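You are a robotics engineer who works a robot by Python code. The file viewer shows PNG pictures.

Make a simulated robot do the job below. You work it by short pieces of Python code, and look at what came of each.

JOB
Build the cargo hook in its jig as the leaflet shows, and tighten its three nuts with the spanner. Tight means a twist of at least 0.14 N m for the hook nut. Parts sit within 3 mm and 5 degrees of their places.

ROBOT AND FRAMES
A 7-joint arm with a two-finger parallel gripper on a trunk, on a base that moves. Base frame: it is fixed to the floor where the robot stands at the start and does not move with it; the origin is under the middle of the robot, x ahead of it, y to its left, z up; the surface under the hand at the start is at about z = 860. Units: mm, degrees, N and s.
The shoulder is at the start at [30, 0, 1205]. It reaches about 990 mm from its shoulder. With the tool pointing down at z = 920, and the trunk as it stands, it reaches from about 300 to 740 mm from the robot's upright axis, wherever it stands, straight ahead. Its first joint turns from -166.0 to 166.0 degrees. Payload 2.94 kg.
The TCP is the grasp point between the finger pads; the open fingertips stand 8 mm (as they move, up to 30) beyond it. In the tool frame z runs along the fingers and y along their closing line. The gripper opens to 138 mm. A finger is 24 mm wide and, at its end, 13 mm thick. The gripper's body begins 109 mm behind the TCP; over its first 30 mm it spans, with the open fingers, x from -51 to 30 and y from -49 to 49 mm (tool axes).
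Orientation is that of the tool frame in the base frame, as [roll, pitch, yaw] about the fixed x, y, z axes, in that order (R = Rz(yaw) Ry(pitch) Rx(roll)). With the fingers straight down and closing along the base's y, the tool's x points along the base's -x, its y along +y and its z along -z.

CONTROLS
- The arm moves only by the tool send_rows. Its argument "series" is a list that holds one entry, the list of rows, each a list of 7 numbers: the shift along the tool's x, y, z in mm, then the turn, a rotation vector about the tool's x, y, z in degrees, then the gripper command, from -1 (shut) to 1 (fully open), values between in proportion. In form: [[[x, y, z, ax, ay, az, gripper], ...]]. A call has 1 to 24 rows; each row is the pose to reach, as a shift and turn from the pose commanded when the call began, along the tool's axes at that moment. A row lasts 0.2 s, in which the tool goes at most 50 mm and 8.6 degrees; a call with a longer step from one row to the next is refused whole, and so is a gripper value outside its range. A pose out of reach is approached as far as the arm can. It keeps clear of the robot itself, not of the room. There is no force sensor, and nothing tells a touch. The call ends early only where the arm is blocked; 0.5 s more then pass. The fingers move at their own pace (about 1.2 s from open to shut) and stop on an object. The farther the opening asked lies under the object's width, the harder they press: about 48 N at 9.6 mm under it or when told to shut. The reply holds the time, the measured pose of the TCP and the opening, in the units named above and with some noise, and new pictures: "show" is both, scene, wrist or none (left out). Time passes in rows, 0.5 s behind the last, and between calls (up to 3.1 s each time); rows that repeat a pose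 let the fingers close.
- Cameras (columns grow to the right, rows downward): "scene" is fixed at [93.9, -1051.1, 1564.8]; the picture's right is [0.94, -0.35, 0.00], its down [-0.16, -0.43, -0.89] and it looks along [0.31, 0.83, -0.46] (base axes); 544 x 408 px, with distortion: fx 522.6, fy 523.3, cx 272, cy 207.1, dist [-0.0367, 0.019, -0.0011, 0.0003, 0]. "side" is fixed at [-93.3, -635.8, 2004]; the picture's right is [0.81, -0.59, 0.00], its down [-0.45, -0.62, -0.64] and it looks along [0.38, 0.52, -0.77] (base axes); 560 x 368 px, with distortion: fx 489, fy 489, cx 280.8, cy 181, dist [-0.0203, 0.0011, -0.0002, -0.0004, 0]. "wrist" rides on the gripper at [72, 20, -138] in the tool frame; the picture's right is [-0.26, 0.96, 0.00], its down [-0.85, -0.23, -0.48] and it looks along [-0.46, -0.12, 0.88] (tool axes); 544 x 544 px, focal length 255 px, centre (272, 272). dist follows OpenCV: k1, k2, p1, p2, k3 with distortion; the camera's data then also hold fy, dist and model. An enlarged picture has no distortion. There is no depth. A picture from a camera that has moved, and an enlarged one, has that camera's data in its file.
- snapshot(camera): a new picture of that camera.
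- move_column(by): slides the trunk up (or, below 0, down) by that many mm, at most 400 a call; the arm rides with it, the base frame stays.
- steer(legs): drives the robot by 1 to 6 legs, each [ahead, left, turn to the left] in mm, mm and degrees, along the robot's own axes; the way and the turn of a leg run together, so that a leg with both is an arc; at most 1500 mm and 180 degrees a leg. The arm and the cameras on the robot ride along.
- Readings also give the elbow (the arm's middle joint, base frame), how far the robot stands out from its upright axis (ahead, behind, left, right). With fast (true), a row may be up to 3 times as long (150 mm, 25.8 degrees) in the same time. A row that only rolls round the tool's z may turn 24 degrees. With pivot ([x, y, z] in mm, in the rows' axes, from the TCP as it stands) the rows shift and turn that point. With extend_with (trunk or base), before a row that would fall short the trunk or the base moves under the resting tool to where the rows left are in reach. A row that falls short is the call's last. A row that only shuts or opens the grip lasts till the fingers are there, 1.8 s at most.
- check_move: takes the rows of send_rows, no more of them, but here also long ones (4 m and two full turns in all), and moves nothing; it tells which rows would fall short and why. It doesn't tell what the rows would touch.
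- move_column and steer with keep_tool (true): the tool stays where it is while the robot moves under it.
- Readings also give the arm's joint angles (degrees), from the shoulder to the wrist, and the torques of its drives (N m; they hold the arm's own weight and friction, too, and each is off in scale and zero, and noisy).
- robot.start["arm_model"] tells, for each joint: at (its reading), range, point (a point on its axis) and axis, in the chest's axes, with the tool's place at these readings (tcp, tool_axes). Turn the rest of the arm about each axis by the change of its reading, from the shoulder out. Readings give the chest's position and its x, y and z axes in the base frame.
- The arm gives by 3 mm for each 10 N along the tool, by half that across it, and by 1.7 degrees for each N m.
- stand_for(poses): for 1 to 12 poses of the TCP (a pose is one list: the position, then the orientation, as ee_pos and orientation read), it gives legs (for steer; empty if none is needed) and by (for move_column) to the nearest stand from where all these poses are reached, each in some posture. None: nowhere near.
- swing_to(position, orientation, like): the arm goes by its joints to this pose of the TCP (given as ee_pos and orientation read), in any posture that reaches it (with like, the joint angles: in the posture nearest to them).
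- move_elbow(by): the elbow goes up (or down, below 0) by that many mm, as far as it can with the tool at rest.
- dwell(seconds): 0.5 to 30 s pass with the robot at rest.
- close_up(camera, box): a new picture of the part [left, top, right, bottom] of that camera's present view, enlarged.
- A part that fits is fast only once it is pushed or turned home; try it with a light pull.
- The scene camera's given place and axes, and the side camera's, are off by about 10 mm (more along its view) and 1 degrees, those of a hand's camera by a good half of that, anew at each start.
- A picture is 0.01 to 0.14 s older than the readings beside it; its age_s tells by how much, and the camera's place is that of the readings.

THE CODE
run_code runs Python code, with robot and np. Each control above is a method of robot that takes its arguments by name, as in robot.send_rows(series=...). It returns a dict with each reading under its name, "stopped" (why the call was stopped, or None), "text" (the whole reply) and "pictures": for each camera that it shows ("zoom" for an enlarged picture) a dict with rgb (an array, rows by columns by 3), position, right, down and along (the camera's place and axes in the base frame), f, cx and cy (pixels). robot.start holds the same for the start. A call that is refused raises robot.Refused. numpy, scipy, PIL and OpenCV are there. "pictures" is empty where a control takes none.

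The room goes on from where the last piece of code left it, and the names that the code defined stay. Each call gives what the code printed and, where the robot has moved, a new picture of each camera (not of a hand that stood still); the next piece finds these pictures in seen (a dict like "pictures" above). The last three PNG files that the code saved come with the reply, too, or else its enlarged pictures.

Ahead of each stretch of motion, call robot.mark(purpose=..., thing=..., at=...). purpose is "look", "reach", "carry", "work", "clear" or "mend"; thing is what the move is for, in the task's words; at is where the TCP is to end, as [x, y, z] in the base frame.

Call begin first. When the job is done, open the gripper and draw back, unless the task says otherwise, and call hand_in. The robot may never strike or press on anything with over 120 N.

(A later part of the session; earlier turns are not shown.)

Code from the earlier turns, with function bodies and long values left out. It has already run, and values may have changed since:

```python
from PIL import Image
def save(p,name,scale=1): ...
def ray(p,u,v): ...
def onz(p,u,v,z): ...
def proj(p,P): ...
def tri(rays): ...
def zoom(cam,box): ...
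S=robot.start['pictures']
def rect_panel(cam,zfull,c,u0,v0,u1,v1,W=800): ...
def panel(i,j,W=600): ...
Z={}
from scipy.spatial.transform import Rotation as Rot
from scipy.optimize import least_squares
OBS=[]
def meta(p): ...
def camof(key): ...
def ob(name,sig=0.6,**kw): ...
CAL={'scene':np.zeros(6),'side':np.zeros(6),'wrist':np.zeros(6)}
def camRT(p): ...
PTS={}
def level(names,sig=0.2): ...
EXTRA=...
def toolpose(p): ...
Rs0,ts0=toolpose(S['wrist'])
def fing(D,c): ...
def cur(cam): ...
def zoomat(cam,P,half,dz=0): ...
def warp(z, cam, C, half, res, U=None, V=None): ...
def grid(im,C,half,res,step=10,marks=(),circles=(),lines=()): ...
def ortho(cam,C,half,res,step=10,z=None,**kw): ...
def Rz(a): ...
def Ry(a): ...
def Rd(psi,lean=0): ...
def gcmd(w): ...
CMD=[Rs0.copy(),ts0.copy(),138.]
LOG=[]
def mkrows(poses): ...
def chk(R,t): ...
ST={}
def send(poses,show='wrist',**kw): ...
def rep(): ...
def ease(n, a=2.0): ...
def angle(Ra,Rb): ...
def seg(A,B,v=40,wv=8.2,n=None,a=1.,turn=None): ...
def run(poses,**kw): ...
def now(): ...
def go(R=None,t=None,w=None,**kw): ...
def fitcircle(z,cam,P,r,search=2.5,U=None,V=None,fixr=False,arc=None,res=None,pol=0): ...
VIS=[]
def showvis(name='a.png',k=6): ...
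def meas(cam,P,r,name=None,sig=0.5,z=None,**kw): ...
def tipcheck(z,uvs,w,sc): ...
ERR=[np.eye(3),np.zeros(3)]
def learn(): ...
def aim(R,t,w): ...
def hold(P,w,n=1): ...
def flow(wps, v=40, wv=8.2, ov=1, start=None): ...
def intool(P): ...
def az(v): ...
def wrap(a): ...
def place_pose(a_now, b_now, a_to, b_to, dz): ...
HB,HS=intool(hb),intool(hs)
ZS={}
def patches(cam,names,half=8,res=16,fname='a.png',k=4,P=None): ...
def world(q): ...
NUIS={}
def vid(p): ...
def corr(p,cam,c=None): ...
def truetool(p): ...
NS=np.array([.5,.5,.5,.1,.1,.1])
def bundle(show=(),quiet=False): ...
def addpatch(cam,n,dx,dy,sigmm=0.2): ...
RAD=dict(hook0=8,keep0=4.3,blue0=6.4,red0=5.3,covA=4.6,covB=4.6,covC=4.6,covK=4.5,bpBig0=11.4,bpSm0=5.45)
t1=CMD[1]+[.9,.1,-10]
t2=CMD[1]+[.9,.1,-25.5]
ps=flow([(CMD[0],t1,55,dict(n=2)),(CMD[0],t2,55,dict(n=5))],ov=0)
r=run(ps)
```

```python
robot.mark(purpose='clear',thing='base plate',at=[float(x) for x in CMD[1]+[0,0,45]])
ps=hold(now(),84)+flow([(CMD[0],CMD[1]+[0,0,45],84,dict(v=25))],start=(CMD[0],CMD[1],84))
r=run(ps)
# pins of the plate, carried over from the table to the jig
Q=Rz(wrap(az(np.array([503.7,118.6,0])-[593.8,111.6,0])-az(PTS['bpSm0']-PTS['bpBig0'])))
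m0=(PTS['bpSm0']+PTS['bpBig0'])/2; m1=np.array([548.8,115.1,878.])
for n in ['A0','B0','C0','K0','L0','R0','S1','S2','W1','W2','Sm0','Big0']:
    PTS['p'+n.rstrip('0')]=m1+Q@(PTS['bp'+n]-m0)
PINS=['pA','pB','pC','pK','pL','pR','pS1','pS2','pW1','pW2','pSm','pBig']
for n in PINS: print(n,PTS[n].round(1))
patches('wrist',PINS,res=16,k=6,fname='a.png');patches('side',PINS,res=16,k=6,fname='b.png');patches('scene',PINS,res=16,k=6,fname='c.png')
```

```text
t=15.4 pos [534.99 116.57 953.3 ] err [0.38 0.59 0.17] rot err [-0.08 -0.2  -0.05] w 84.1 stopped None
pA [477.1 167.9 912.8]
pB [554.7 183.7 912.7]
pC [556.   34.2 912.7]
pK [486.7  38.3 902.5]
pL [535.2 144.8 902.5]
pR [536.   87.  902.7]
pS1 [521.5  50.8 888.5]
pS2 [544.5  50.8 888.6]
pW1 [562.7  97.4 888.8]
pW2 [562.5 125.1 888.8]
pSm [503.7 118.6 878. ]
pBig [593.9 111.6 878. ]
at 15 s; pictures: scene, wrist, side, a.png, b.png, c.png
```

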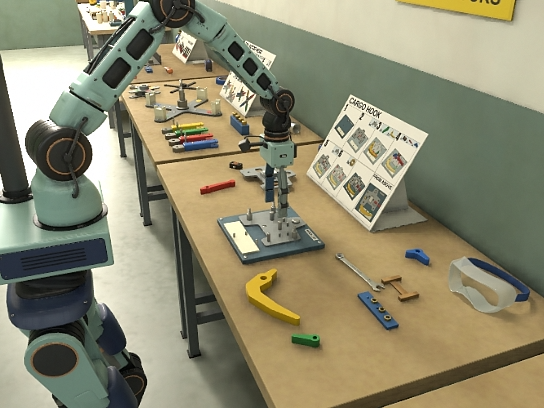

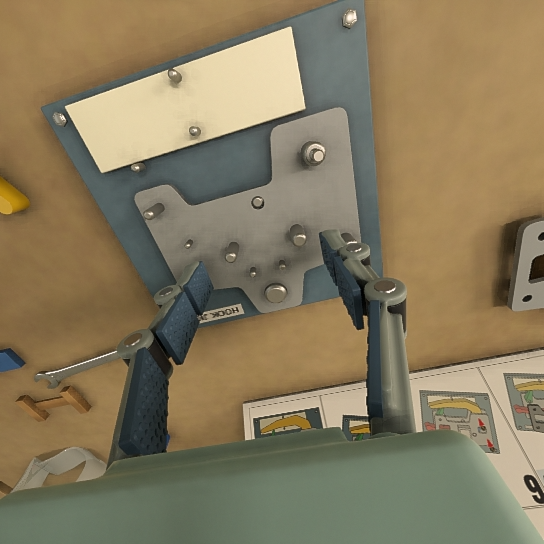

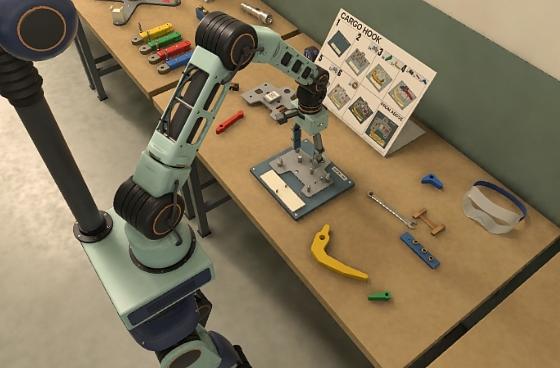

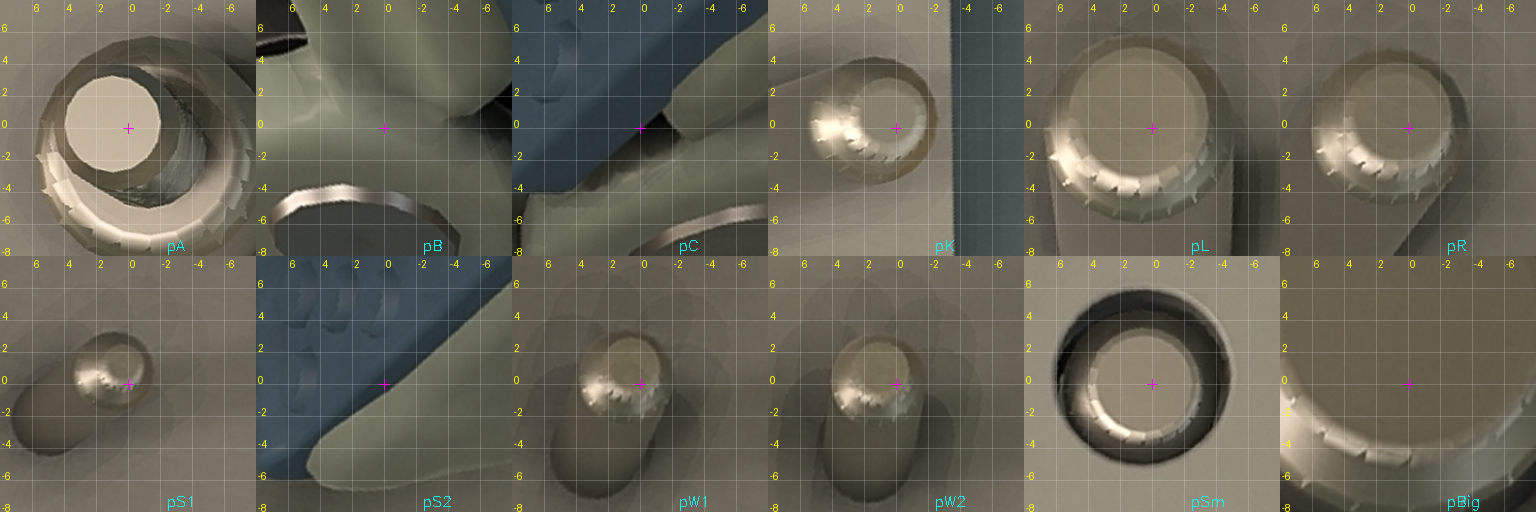

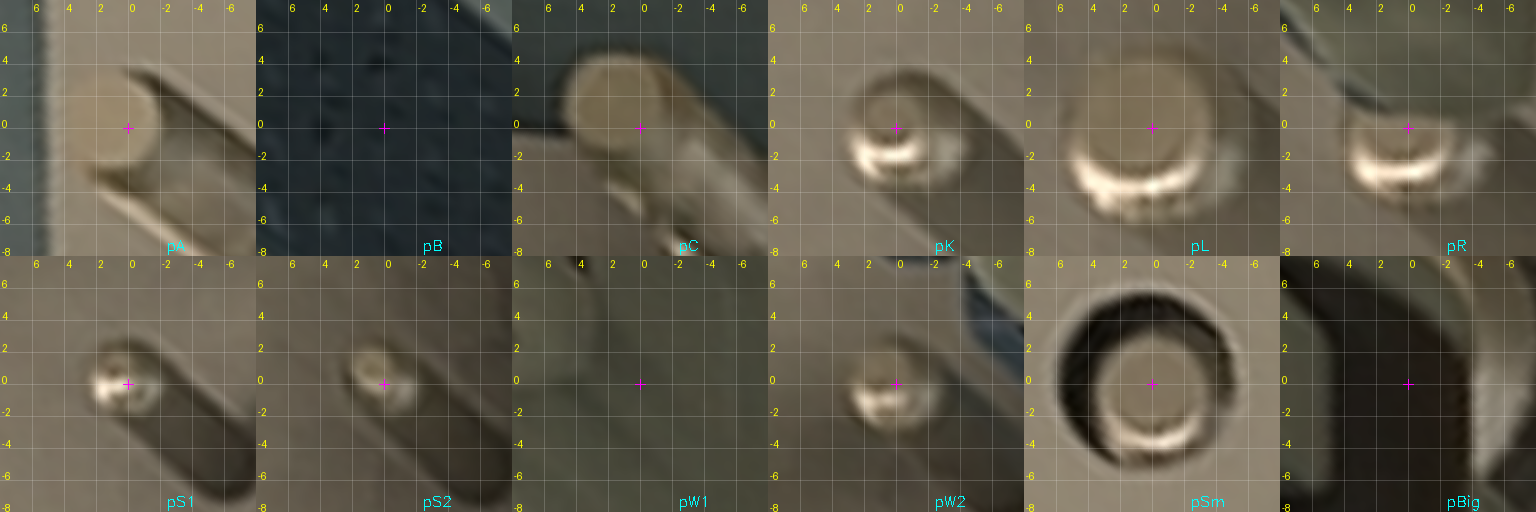

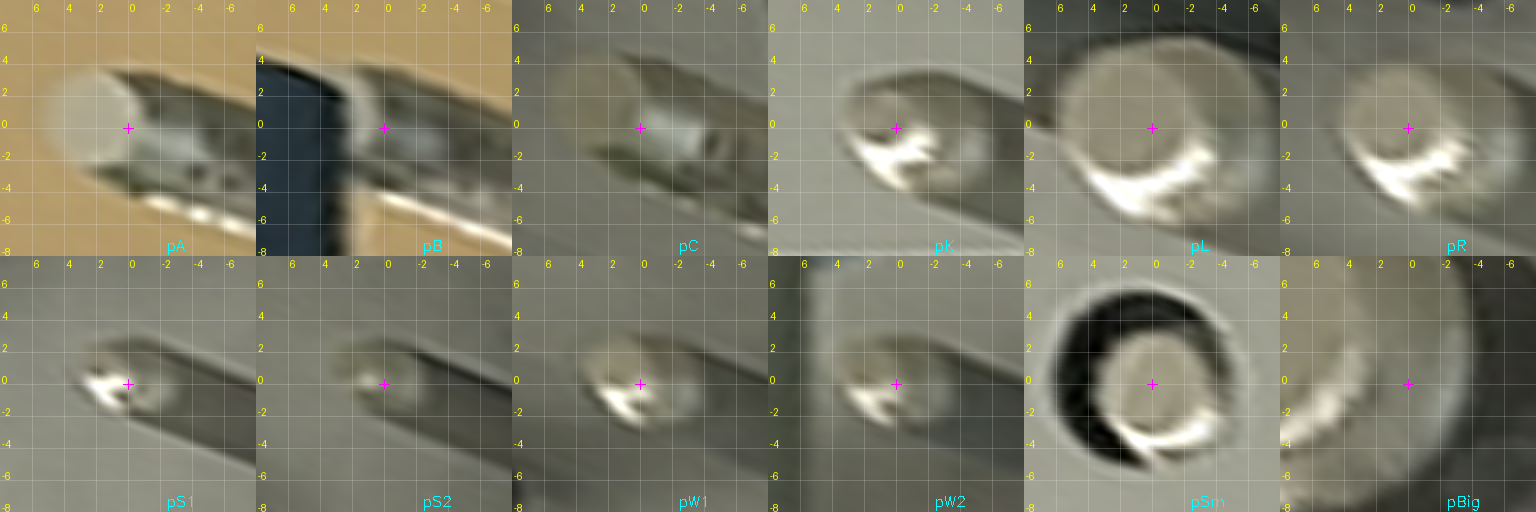

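```python
for n,a,b in [('pA',.25,.95),('pK',.6,.5),('pL',1.1,.8),('pR',1.,.5),('pS1',1.3,.5),('pW1',1.45,.45),('pW2',1.25,.75)]: addpatch('wrist',n,a,b,.15)
for n,a,b in [('pA',.4,1.1),('pC',1.6,1.55),('pK',.7,.25),('pL',.6,.45),('pS1',.8,.6),('pS2',1,.75),('pW2',.75,.6)]: addpatch('side',n,a,b,.2)
for n,a,b in [('pA',.7,2.25),('pC',1.9,2.9),('pK',.6,.7),('pL',.9,1.5),('pR',1.1,.9),('pS2',1.2,1.5)]: addpatch('scene',n,a,b,.25)
for c in('wrist','side','scene'): meas(c,PTS['pSm']+[.5,.5,0],5.45,'pSm',search=.5,sig=.25)
VIS.clear()
EXTRA.append(level(['pK','pL','pR'],.2));EXTRA.append(level(['pA','pC'],.2));EXTRA.append(level(['pS1','pS2','pW1','pW2'],.3))
bundle(show=['pA','pC','pK','pL','pR','pS1','pS2','pW1','pW2','pSm','keep0','hook0','P1'])
learn()
kdir=149.5
KH=PTS['keep0'].copy(); u=Rz(kdir)@[1,0,0]
Gk=np.r_[(KH+4*u)[:2],893.]
ps=flow([aim(Rd(kdir-180),Gk+[0,0,38],36)],v=45)
robot.mark(purpose='reach',thing='green keeper',at=[float(x) for x in Gk])
r=run(ps)
meas('wrist',PTS['keep0'],4.4,'keep0');meas('wrist',PTS['hook0'],8.2)
showvis('b.png')
Z['k_h']=zoom('wrist',[200,190,340,330]);save(Z['k_h'],'c.png',1.6)
save(ortho('wrist',[430,-325,PTS['keep0'][2]],35,12,5),'a.png')
```

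```text
wrist pSm [504.16 119.19 878.01] r 5.48 shift [-0.08  0.09]
side pSm [504.11 118.99 878.01] r 5.52 shift [-0.13 -0.11]
scene pSm [504.07 119.27 878.01] r 5.50 shift [-0.17  0.17]
scene [-4.7   0.5  -5.91  0.27 -0.12 -0.4 ] sd [2.08 1.76 2.82 0.05 0.07 0.07]
side [-5.95  6.   -2.03 -0.46 -0.22 -0.72] sd [1.9  1.8  2.77 0.06 0.07 0.08]
wrist [ 3.54 -6.32 -4.41 -0.4   0.77 -0.51] sd [0.42 0.76 1.31 0.09 0.1  0.08]
  view [ 348.2  121.2 1250.4] [ 0.32  0.58  0.81 -0.03 -0.01  0.02]
  view [ 462.4  134.8 1074.4] [-0.03  0.06 -0.39  0.04 -0.01 -0.04]
  view [ 463.2  135.9 1091.5] [-0.12 -0.29 -0.11 -0.02  0.03  0.02]
  view [ 490.4  552.7 1036.1] [ 0.37 -0.41 -0.17  0.01 -0.   -0.05]
  view [ 491.   549.7 1099.9] [-0.51  0.11  0.02 -0.04  0.03  0.04]
rms/sig 0.41
pA [477.05 168.26 913.9 ] [0.4 0.4 1.5]
pC [557.02  35.26 913.92] [0.6 0.6 1.6]
pK [487.15  38.62 902.89] [0.5 0.5 1.5]
pL [535.76 145.25 903.02] [0.4 0.4 1.5]
pR [536.69  87.26 903.01] [0.5 0.5 1.5]
pS1 [522.34  51.25 889.08] [0.5 0.5 1.6]
pS2 [545.32  51.4  889.19] [0.6 0.6 1.6]
pW1 [563.73  97.63 889.16] [0.6 0.5 1.6]
pW2 [563.23 125.57 889.21] [0.5 0.4 1.6]
pSm [503.93 118.86 878.39] [0.4 0.4 1.5]
keep0 [ 447.08 -336.91  876.1 ] [1.  1.1 1.6]
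hook0 [ 420.66 -109.31  876.4 ] [0.7 0.7 1.5]
P1 [403.05 169.22 877.9 ] [0.4 0.4 1.5]
t=18.1 pos [ 444.46 -334.36  931.17] err [1.21 1.11 0.34] rot err [0.02 0.19 0.16] w 35.7 stopped None
wrist keep0 [ 447.75 -336.37  876.1 ] r 4.47 shift [0.68 0.53]
code17:21: RuntimeWarning: invalid value encountered in divide
  R_=rr+np.arange(-.7,.701,.03); m=mag(cu,cv,R_); k=m.argmax(0); w=np.sqrt(m.max(0)/m.max())*((k>0)&(k<len(R_)-1))
Traceback (most recent call last):
  File "code27", line 16, in <module>
    meas('wrist',PTS['keep0'],4.4,'keep0');meas('wrist',PTS['hook0'],8.2)
                                           ~~~~^^^^^^^^^^^^^^^^^^^^^^^^^^
  File "code17", line 37, in meas
    Q,rr=fitcircle(z,cam,P,r,**kw)
         ~~~~~~~~~^^^^^^^^^^^^^^^^
  File "code17", line 23, in fitcircle
    s=least_squares(lambda x:np.r_[w*(np.hypot(eu-x[0],ev-x[1])/res-x[2]),(x[2]-r)*(50 if fixr else .1)],[cu,cv,rr],loss='cauchy',f_scale=.06)
ValueError: Residuals are not finite in the initial point.
at 18 s; pictures: scene, wrist, side, 218_zoom.png, 221_zoom.png, 223_zoom.png
```

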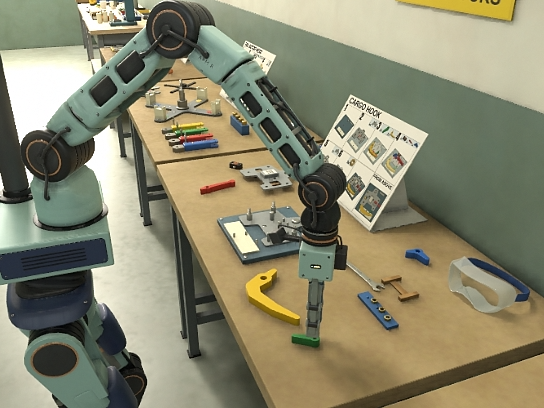

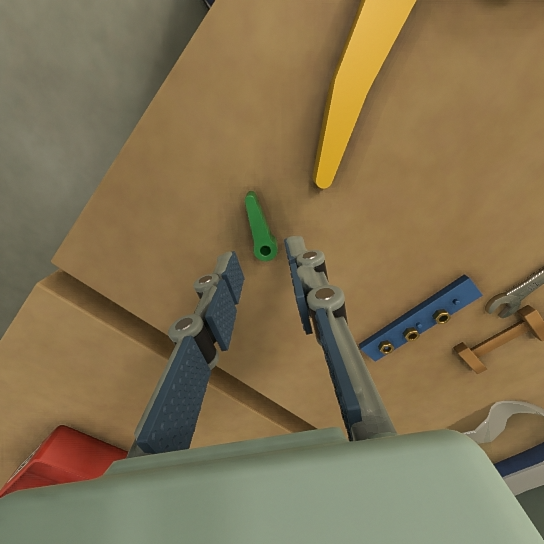

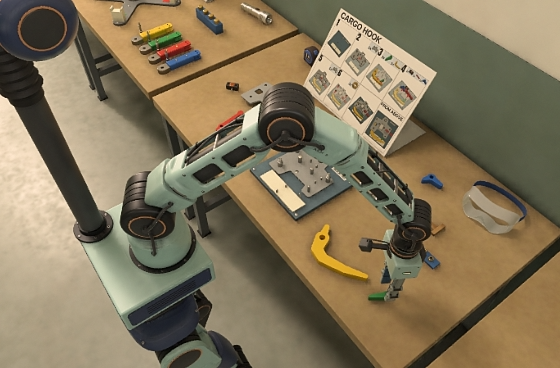

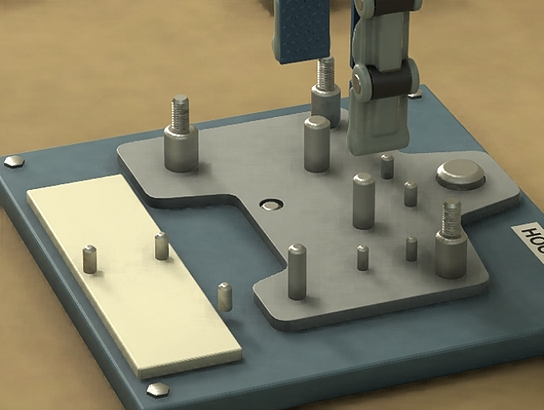

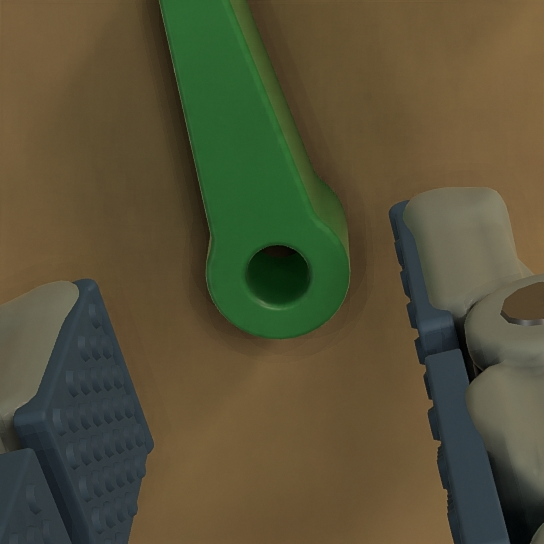

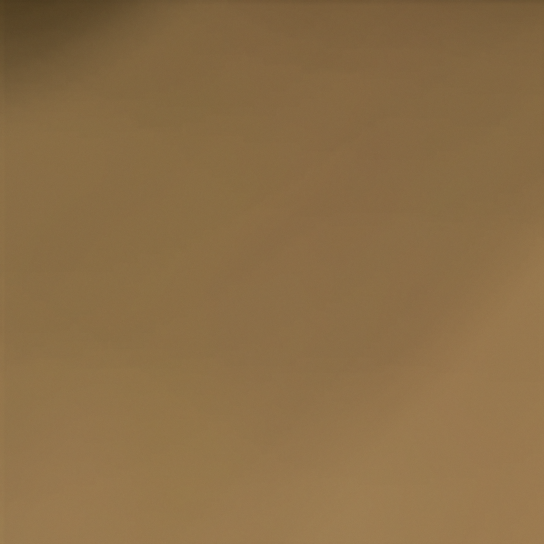

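```python
VIS.clear()
Z['k_h']=zoom('wrist',[210,210,330,330]);save(Z['k_h'],'c.png',2)
save(ortho('wrist',[430,-325,PTS['keep0'][2]],30,14,5),'a.png')
PTS['pB']=PTS['pB']+[.3,.5,1.2]
patches('side',['pB','pC','pR','pW1'],res=16,k=4,fname='b1.png');patches('scene',['pB','pW1','pW2','pS1'],res=16,k=4,fname='b2.png')
save(np.vstack([np.array(Image.open('b1.png')),np.array(Image.open('b2.png'))]),'b.png')
import os; os.remove('b1.png');os.remove('b2.png')
```

```text
at 18 s; pictures: c.png, a.png, b.png
```

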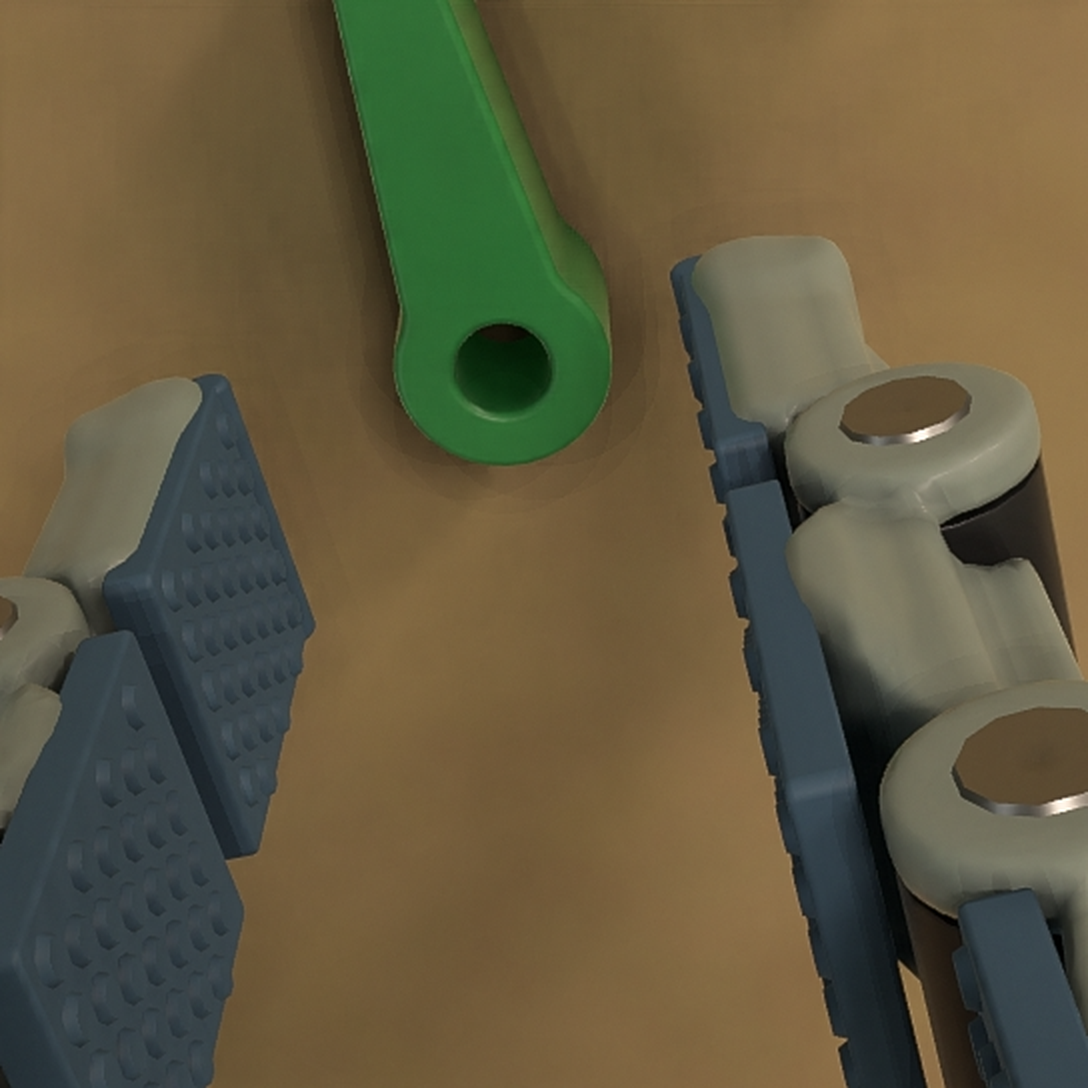

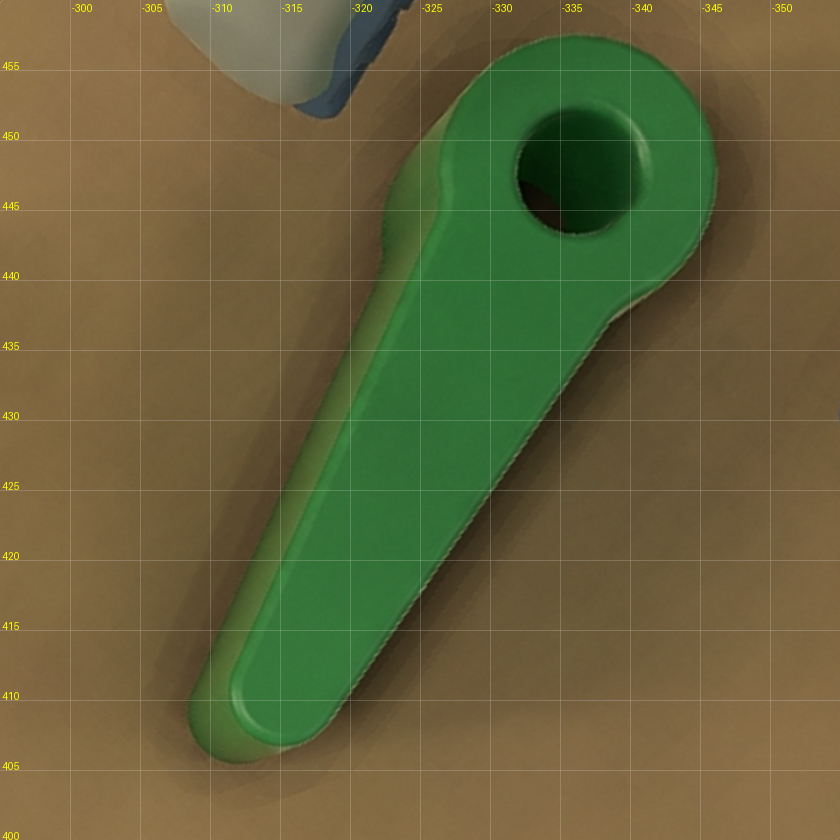

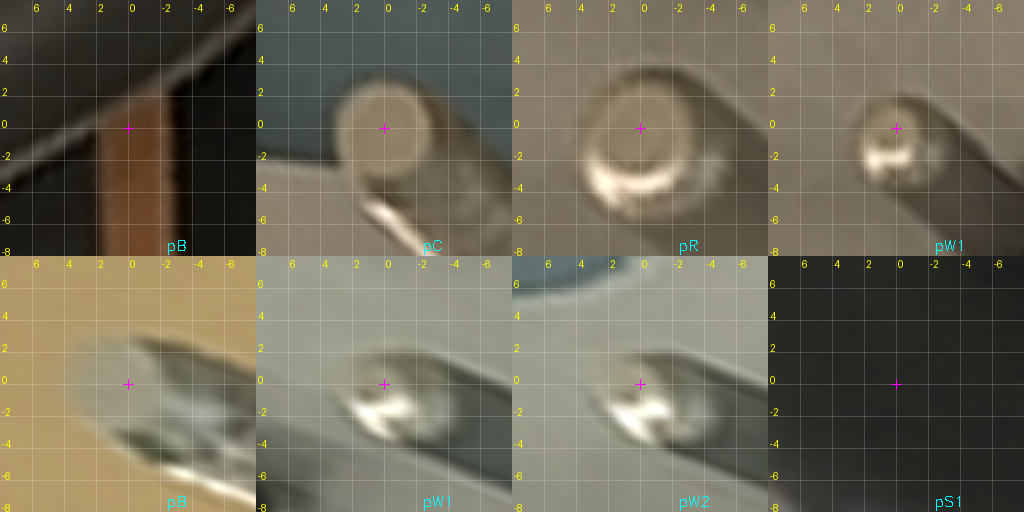

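```python
tipcheck(Z['k_h'],[(223,372),(316,629),(668,266)],35.7,2)
addpatch('side','pC',-.1,0,.15);addpatch('side','pR',-.2,.1,.2);addpatch('side','pW1',-.1,.2,.2)
G=(Rz(.8)@CMD[0],CMD[1]+[-.2,0,-38],36)
r=run(seg(now(),G,v=22)+hold(G,5))
kh=meas('wrist',[447.5,-336.5,876.2],4.4)
kt=meas('wrist',[410.3,-315.2,876.2],3.5,arc=(80,230),search=1.5)
print(az(kt-kh),intool(kh),intool(kt)); showvis('b.png')
```

```text
y-plane [ 12.6  -17.85  28.25]
  y-plane [-11.79 -17.85  28.46]
  y-plane [10.11 17.85 34.05]
t=19.5 pos [ 442.57 -333.71  892.36] err [-0.48  1.76 -0.47] rot err [-0.06  0.16  0.39] w 20.0 stopped None
wrist None [ 447.46 -336.44  876.2 ] r 4.63 shift [-0.04  0.06]
wrist None [ 410.11 -315.39  876.2 ] r 3.79 shift [-0.19 -0.19]
150.58815089962707 [-5.6907938   0.045217   16.12606216] [37.18403629  0.16186819 16.36537842]
at 20 s; pictures: scene, wrist, side, b.png
```

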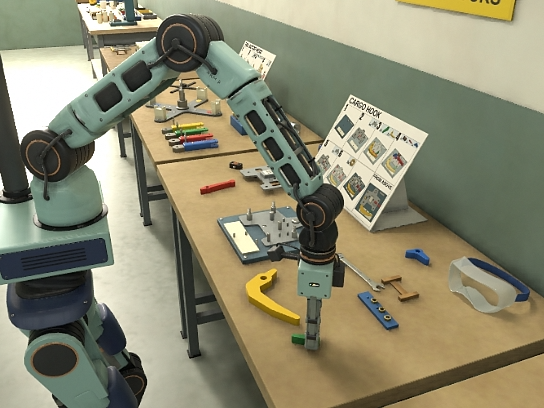

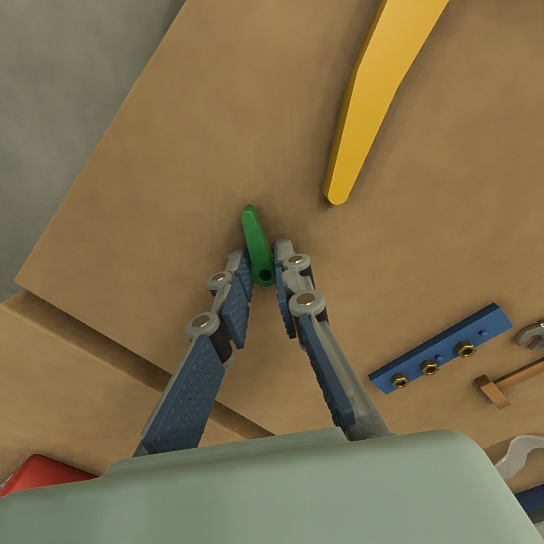

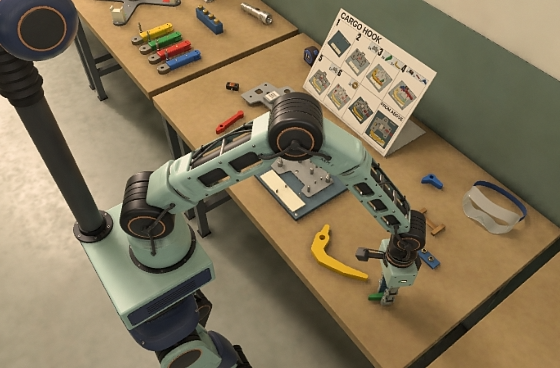

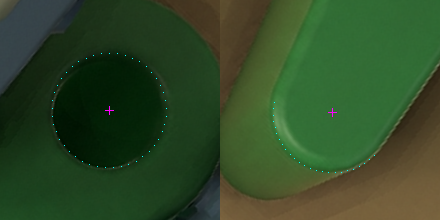

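```python
def heldpose(Ht,dirt,target,tdir,Rref):
    # tool pose with the held point Ht (tool frame) at target, the held direction dirt pointing at azimuth tdir; Rref = a pose in which the part was level
    R=Rz(wrap(tdir-az(Rref@dirt)))@Rref
    return R,np.array(target,float)-R@Ht
def regview(marks,z=None):
    # marks: (name, radius, options); fits this wrist view's pose allowance to known landmarks
    p=ST['pic']; v=vid(p); L=[]
    for n,r_,kw in marks:
        try:
            zz=zoomat('wrist',PTS[n],r_+6); Q,rr=fitcircle(zz,'wrist',PTS[n],r_,**{'search':1.5,**kw})
        except Exception as e: print('miss',n); continue
        L.append((n,zz,proj(corr(zz,'wrist'),Q))); print(' ',n,(Q-PTS[n])[:2].round(2),'r %.2f'%rr,end=';')
    def f(x):
        NUIS[v]=x
        return np.concatenate([(proj(corr(zz,'wrist'),PTS[n])-uv)*np.linalg.norm(PTS[n]-zz['position'])/zz['f']/.12 for n,zz,uv in L]+[x/NS])
    s=least_squares(f,np.zeros(6),loss='soft_l1',f_scale=1.5); NUIS[v]=s.x
    ST['R'],ST['t']=truetool(p)
    print('\n view',s.x.round(2),'res mm',(f(s.x)[:-6]*.12).round(2))
    return L
KHt,KTt=intool(kh),intool(kt); Rref=ST['R'].copy()
Rp,tp=heldpose(KHt,KTt-KHt,np.r_[PTS['pK'][:2],903+5+16.2],161.3,Rref)
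ERR[0]=np.eye(3);ERR[1]=np.array([.5,.7,.5])
H=aim(Rp,tp,5)
ps=flow([(CMD[0],CMD[1]+[0,0,60],5,dict(v=28)),(H[0],H[1]+[0,0,14],5,dict(ov=2)),(H[0],H[1],5,dict(n=3,ov=0))],v=42)
robot.mark(purpose='carry',thing='green keeper',at=[float(x) for x in tp-[0,0,30]])
r=run(ps)
regview([('pSm',5.48,{}),('pA',3.0,{}),('pL',4.0,{}),('pR',3.05,{})])
kh=meas('wrist',world(KHt),4.6,search=1)
kt=meas('wrist',world(KTt),3.75,arc=(90,240),search=1)
print('offset to pin',(PTS['pK']-kh).round(2),az(kt-kh)); showvis('b.png')
save(zoomat('scene',[480,40,900],40),'a.png',1.5)
```

```text
t=22.8 pos [481.88  41.23 940.55] err [0.54 1.53 0.69] rot err [ 0.07 -0.23 -0.15] w 20.0 stopped None
  pSm [-0.11  0.35] r 5.51;  pA [-0.19  0.47] r 2.97;  pL [0.24 0.43] r 4.26;  pR [ 0.17 -0.01] r 3.47;
 view [ 0.43 -0.06 -0.74 -0.07  0.04 -0.02] res mm [-0.07  0.1   0.05  0.04 -0.07 -0.06  0.09 -0.08]
wrist None [487.68  39.37 923.67] r 4.63 shift [ 0.01 -0.  ]
wrist None [446.92  53.31 923.54] r 3.68 shift [-0.18  0.07]
offset to pin [ -0.52  -0.75 -20.78] 161.12144624462252
at 23 s; pictures: scene, wrist, side, b.png, a.png
```

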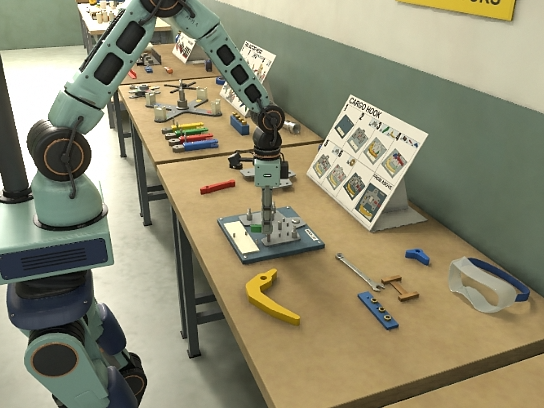

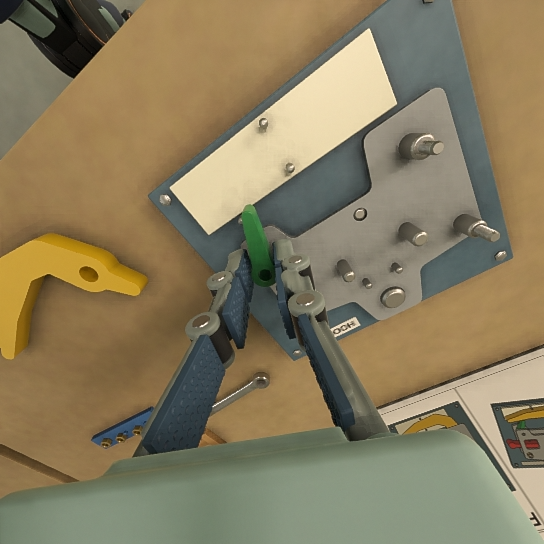

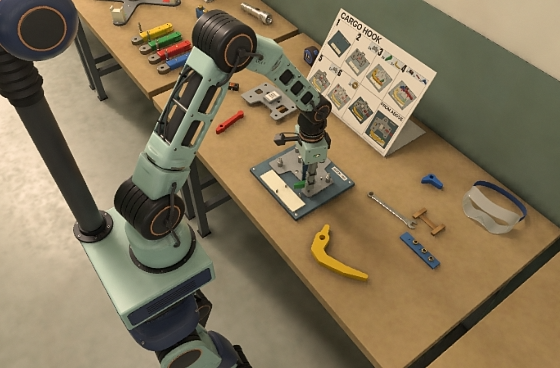

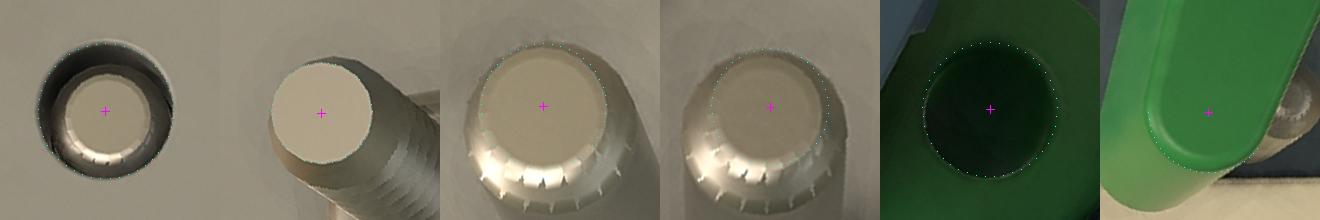

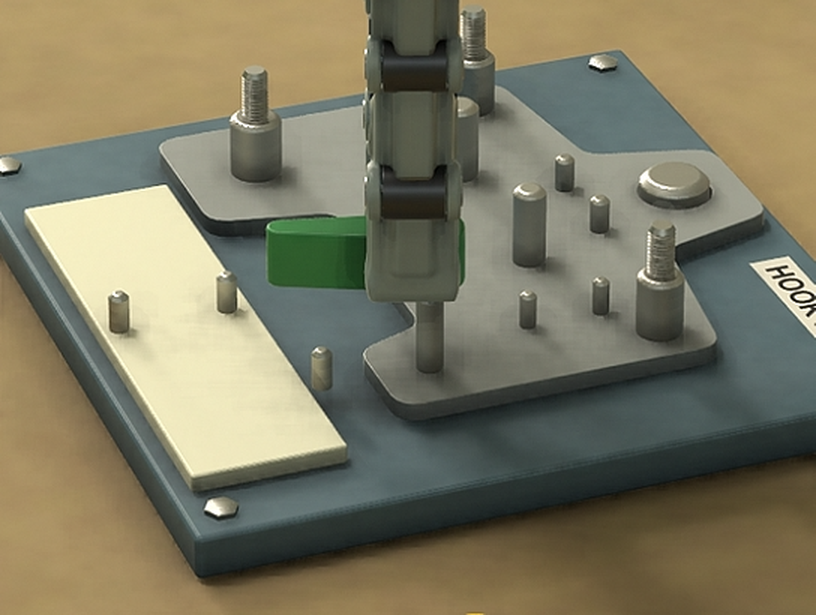

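```python
def insert(dx,dy,depth,dyaw=0,about=None,first=3.,v=7):
    R=Rz(dyaw)@CMD[0]; t=CMD[1]+[dx,dy,0]
    if dyaw: t=t+(Rz(dyaw)-np.eye(3))@(ST['t']-about)
    z0=ST['t'][2]; tq=np.array(ST['r']['joint torques'])
    ps=[(R,t-[0,0,first*.3],CMD[2])]
    ps+=seg(ps[-1],(R,t-[0,0,depth],CMD[2]),v=v)
    r=run(ps); print('went down',(z0-ST['t'][2]).round(2),'of',depth,'dtq',(np.array(r['joint torques'])-tq).round(2)); return r
r=insert(-.5,-.75,30)
kh=meas('wrist',world(KHt),4.6,search=1);kt=meas('wrist',world(KTt),3.75,arc=(90,240),search=1);print(az(kt-kh))
VIS.clear()
save(zoomat('scene',[480,40,890],40),'a.png',1.5)
```

```text
t=24.3 pos [479.93  39.54 912.7 ] err [-0.92  0.59  2.84] rot err [ 0.17 -0.15  0.03] w 20.0 stopped None
went down 27.11 of 30 dtq [ 0.27  0.68  0.07  0.44 -0.02  0.17  0.  ]
wrist None [484.87  38.05 896.55] r 4.41 shift [-0.41  0.24]
wrist None [444.51  51.69 896.48] r 3.63 shift [-0.15  0.15]
161.32355554247854
at 24 s; pictures: scene, wrist, side, a.png
```

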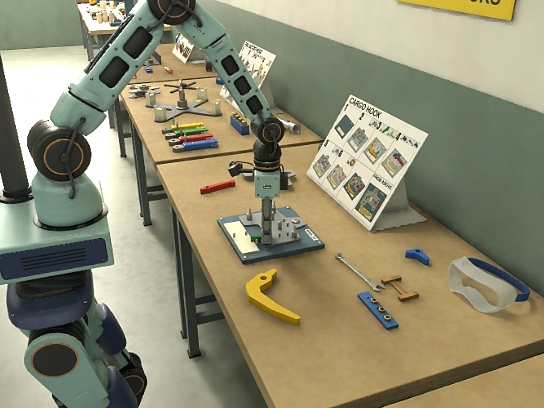

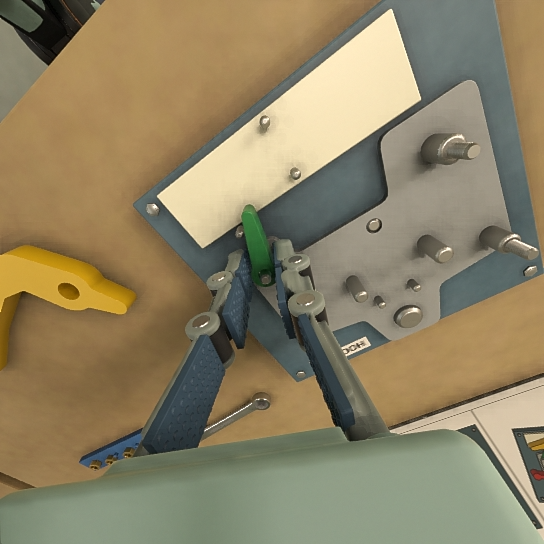

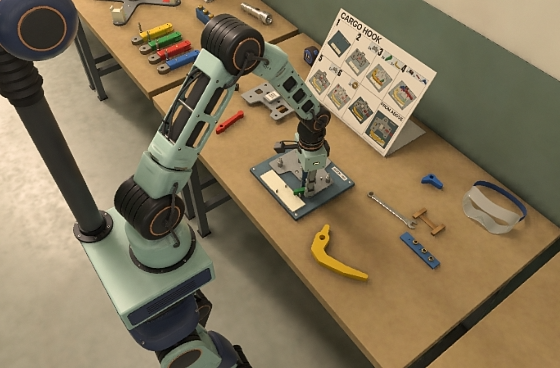

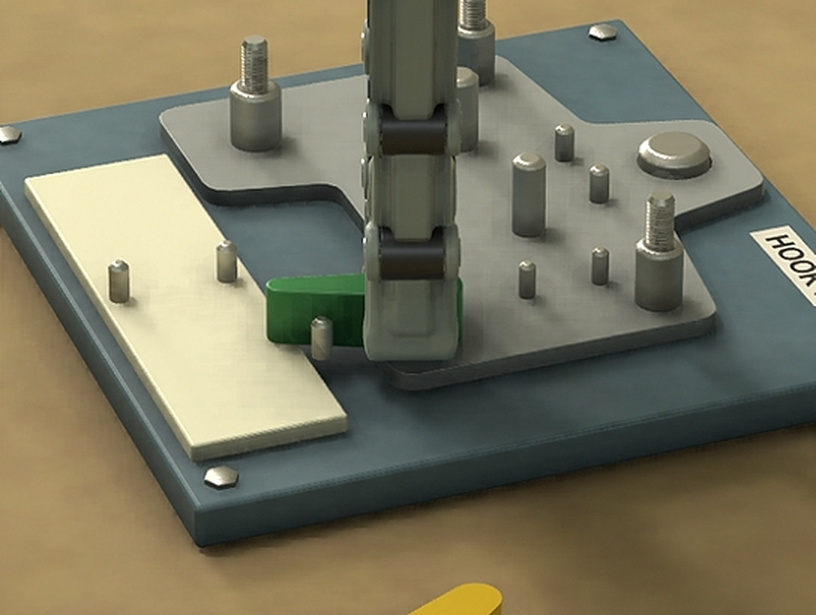

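```python
NS=np.array([.8,.8,.8,.15,.15,.15])
LM=[('pSm',5.48,{}),('pA',3.0,{}),('pL',4.1,{}),('pR',3.2,{})]
L=regview([(a,b,dict(search=2.5)) for a,b,c in LM])
print(ST['t'],CMD[1],ST['r']['ee_pos'])
kh=meas('wrist',world(KHt),4.6,search=1);kt=meas('wrist',world(KTt),3.75,arc=(90,240),search=1);print(az(kt-kh))
showvis('b.png')
for L_ in LOG: print((L_['t']-L_['cmd'][1]).round(1),(L_['ee']-L_['cmd'][1]).round(1))
```

```text
pSm [-1.42 -0.31] r 5.53;  pA [-1.53 -0.03] r 2.98;  pL [-0.98 -0.12] r 4.33;  pR [-1.1  -0.55] r 3.42;
 view [ 1.83  0.55 -0.79 -0.07  0.08 -0.03] res mm [-0.01  0.07  0.03  0.04 -0.04 -0.09  0.03 -0.01]
[481.75664375  40.0920865  911.91150642] [480.84474349  38.94856109 909.85768196] [480.4, 39.7, 913.0]
wrist None [486.72  38.56 895.76] r 4.42 shift [-0.37  0.22]
wrist None [446.32  52.25 895.73] r 3.63 shift [-0.15  0.16]
161.28073043976485
[0.9 0.7 0.3] [0.1 1.9 0.8]
[0.3 0.1 1.1] [0.1 0.5 0.2]
[0.6 1.2 1.4] [0.3 2.3 2.3]
[0.2 0.3 2.3] [0.4 0.  2.1]
[0.8 0.9 2.7] [0.3 0.7 3.1]
[0.4 0.6 0.2] [ 0.6 -0.3  0.4]
[1.2 1.1 0.3] [ 0.6  1.6 -0.5]
[-0.5  1.8 -0.5] [-0.8  1.2 -0.6]
[0.5 1.5 0.7] [-0.2  1.2  1.5]
[-0.9  0.6  2.8] [-0.4  0.8  3.1]
at 24 s; pictures: b.png
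```

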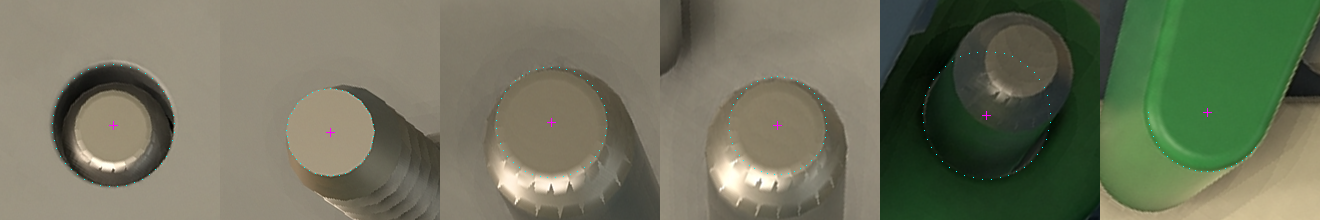

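```python
robot.mark(purpose='clear',thing='green keeper',at=[float(x) for x in CMD[1]+[0,0,35]])
r=run(hold(now(),34))
Gh=np.array([387.0,-173.5,892.])
ERR[0]=np.eye(3);ERR[1]=np.array([.5,1.,.5])
H=aim(Rd(-67.6),Gh+[0,0,32],46)
ps=flow([(CMD[0],CMD[1]+[0,0,40],34,dict(v=25)),(H[0],H[1]+[0,0,22],46,dict(ov=1)),(H[0],H[1],46,dict(n=2,ov=1))],v=42)
robot.mark(purpose='reach',thing='yellow hook',at=[float(x) for x in Gh])
r=run(ps)
hh=meas('wrist',PTS['hook0'],8.2)
save(ortho('wrist',[415,-170,876.3],[60,105],7,10,marks=[ST['t']]),'a.png')
save(np.hstack([ortho('side',[465,45,894.6],35,10,5),ortho('scene',[465,45,894.6],35,10,5)]),'b.png')
VIS.clear()
```

```text
t=25.1 pos [481.02  40.06 910.73] err [0.17 1.11 0.88] rot err [ 0.09 -0.13 -0.05] w 33.5 stopped None
t=27.4 pos [ 385.99 -174.51  925.68] err [-0.51 -0.01  2.18] rot err [-0.3   0.02 -0.01] w 45.5 stopped None
wrist None [ 419.13 -109.71  876.4 ] r 8.27 shift [-1.53 -0.41]
at 27 s; pictures: scene, wrist, side, a.png, b.png
```

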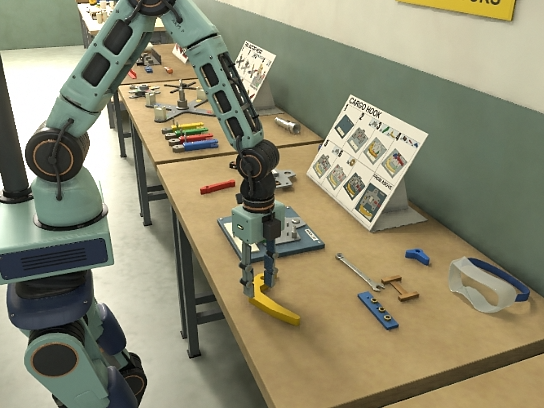

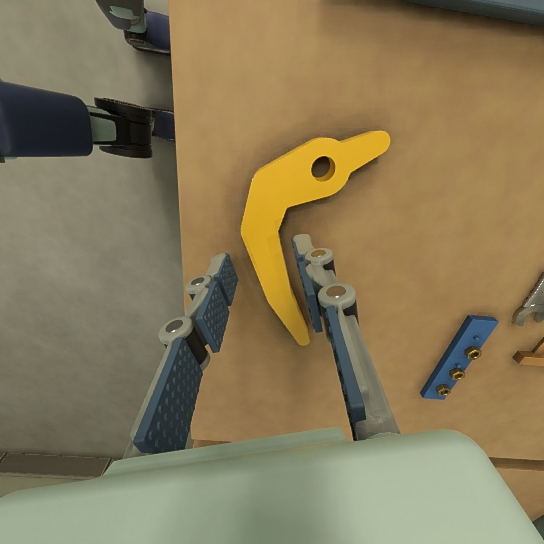

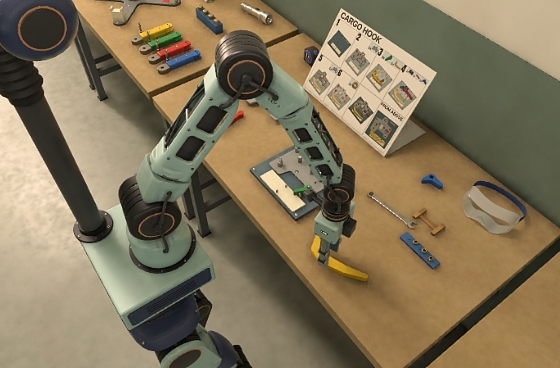

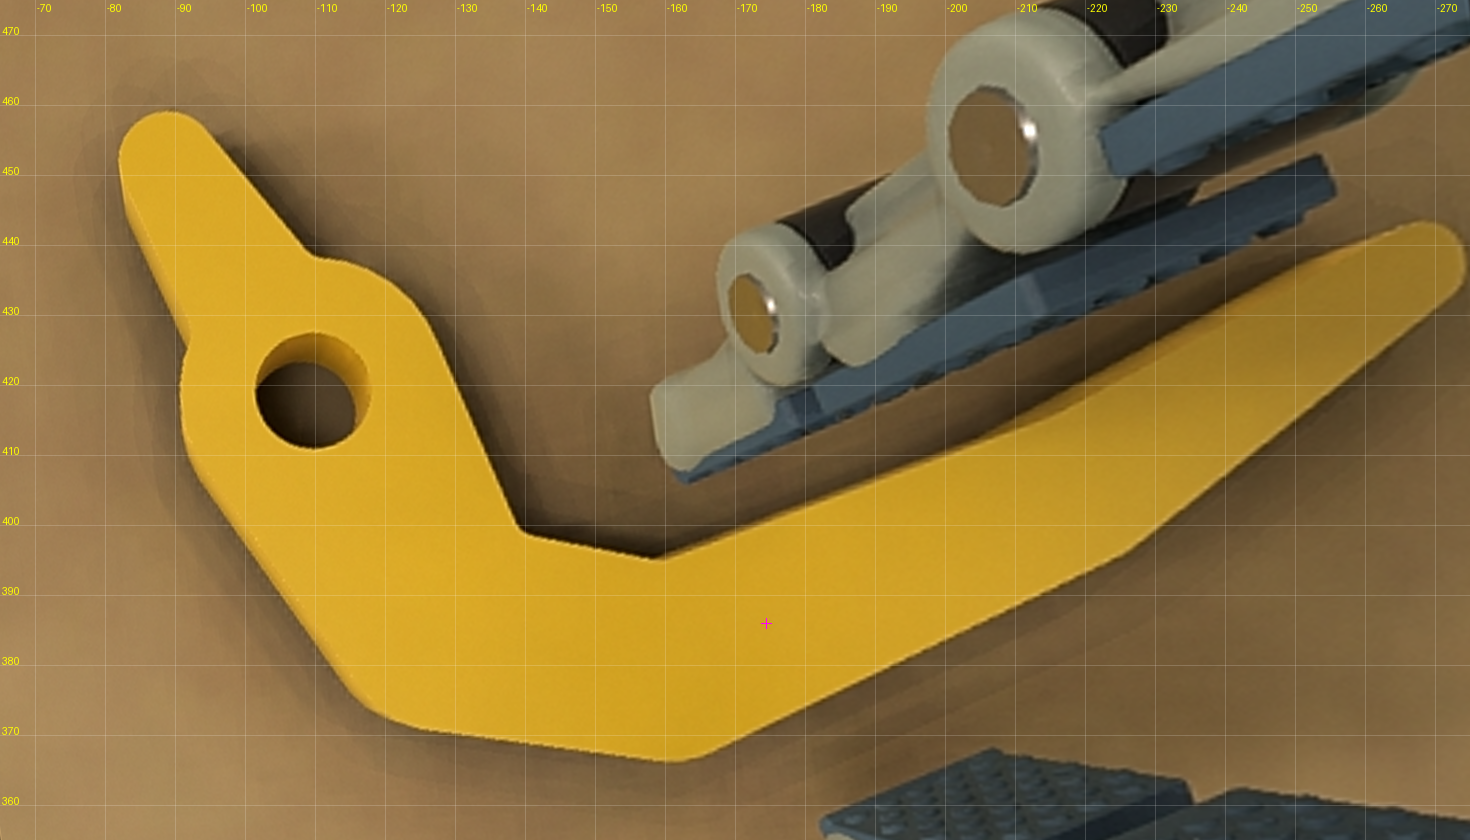

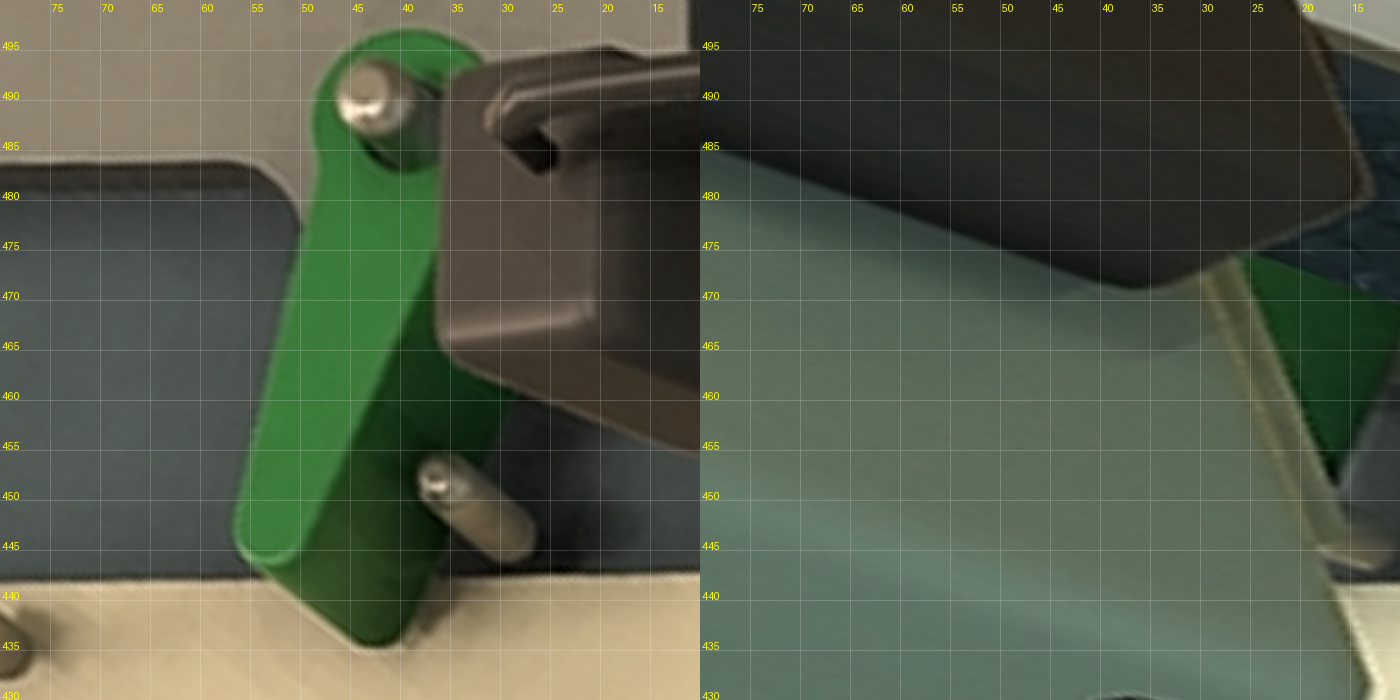

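```python
def Rv(v): return Rot.from_rotvec(np.radians(v)).as_matrix()
G=(Rv([.2,0,0])@CMD[0],CMD[1]+[1.5,-2.6,-33],46)
r=run(seg(now(),G,v=20)+hold(G,12))
hh=meas('wrist',PTS['hook0'],8.25)
ht=meas('wrist',[453.5,-88.7,876.4],6.7,arc=(-50,100))
for c in('scene','side'):
    try: meas(c,PTS['hook0'],8.25)
    except Exception as e: print(e)
print(az(ht-hh),np.linalg.norm(ht-hh),intool(hh),intool(ht)); showvis('b.png')
save(ortho('wrist',[415,-170,876.3],[60,105],7,10,marks=[ST['t']]),'a.png')
```

```text
t=28.8 pos [ 388.76 -176.53  891.98] err [0.76 0.57 1.48] rot err [ 0.07 -0.18 -0.  ] w 26.9 stopped None
wrist None [ 420.71 -109.61  876.4 ] r 8.28 shift [ 0.04 -0.3 ]
wrist None [453.7 -88.9 876.4] r 6.99 shift [ 0.2 -0.2]
scene None [ 420.74 -109.37  876.4 ] r 8.42 shift [ 0.08 -0.06]
side None [ 419.42 -112.18  876.4 ] r 8.24 shift [-1.24 -2.87]
32.1207269658351 38.95356718086156 [49.65115141 54.95790173 15.99206303] [56.23022547 93.35134311 16.19166169]
at 29 s; pictures: scene, wrist, side, b.png, a.png
```

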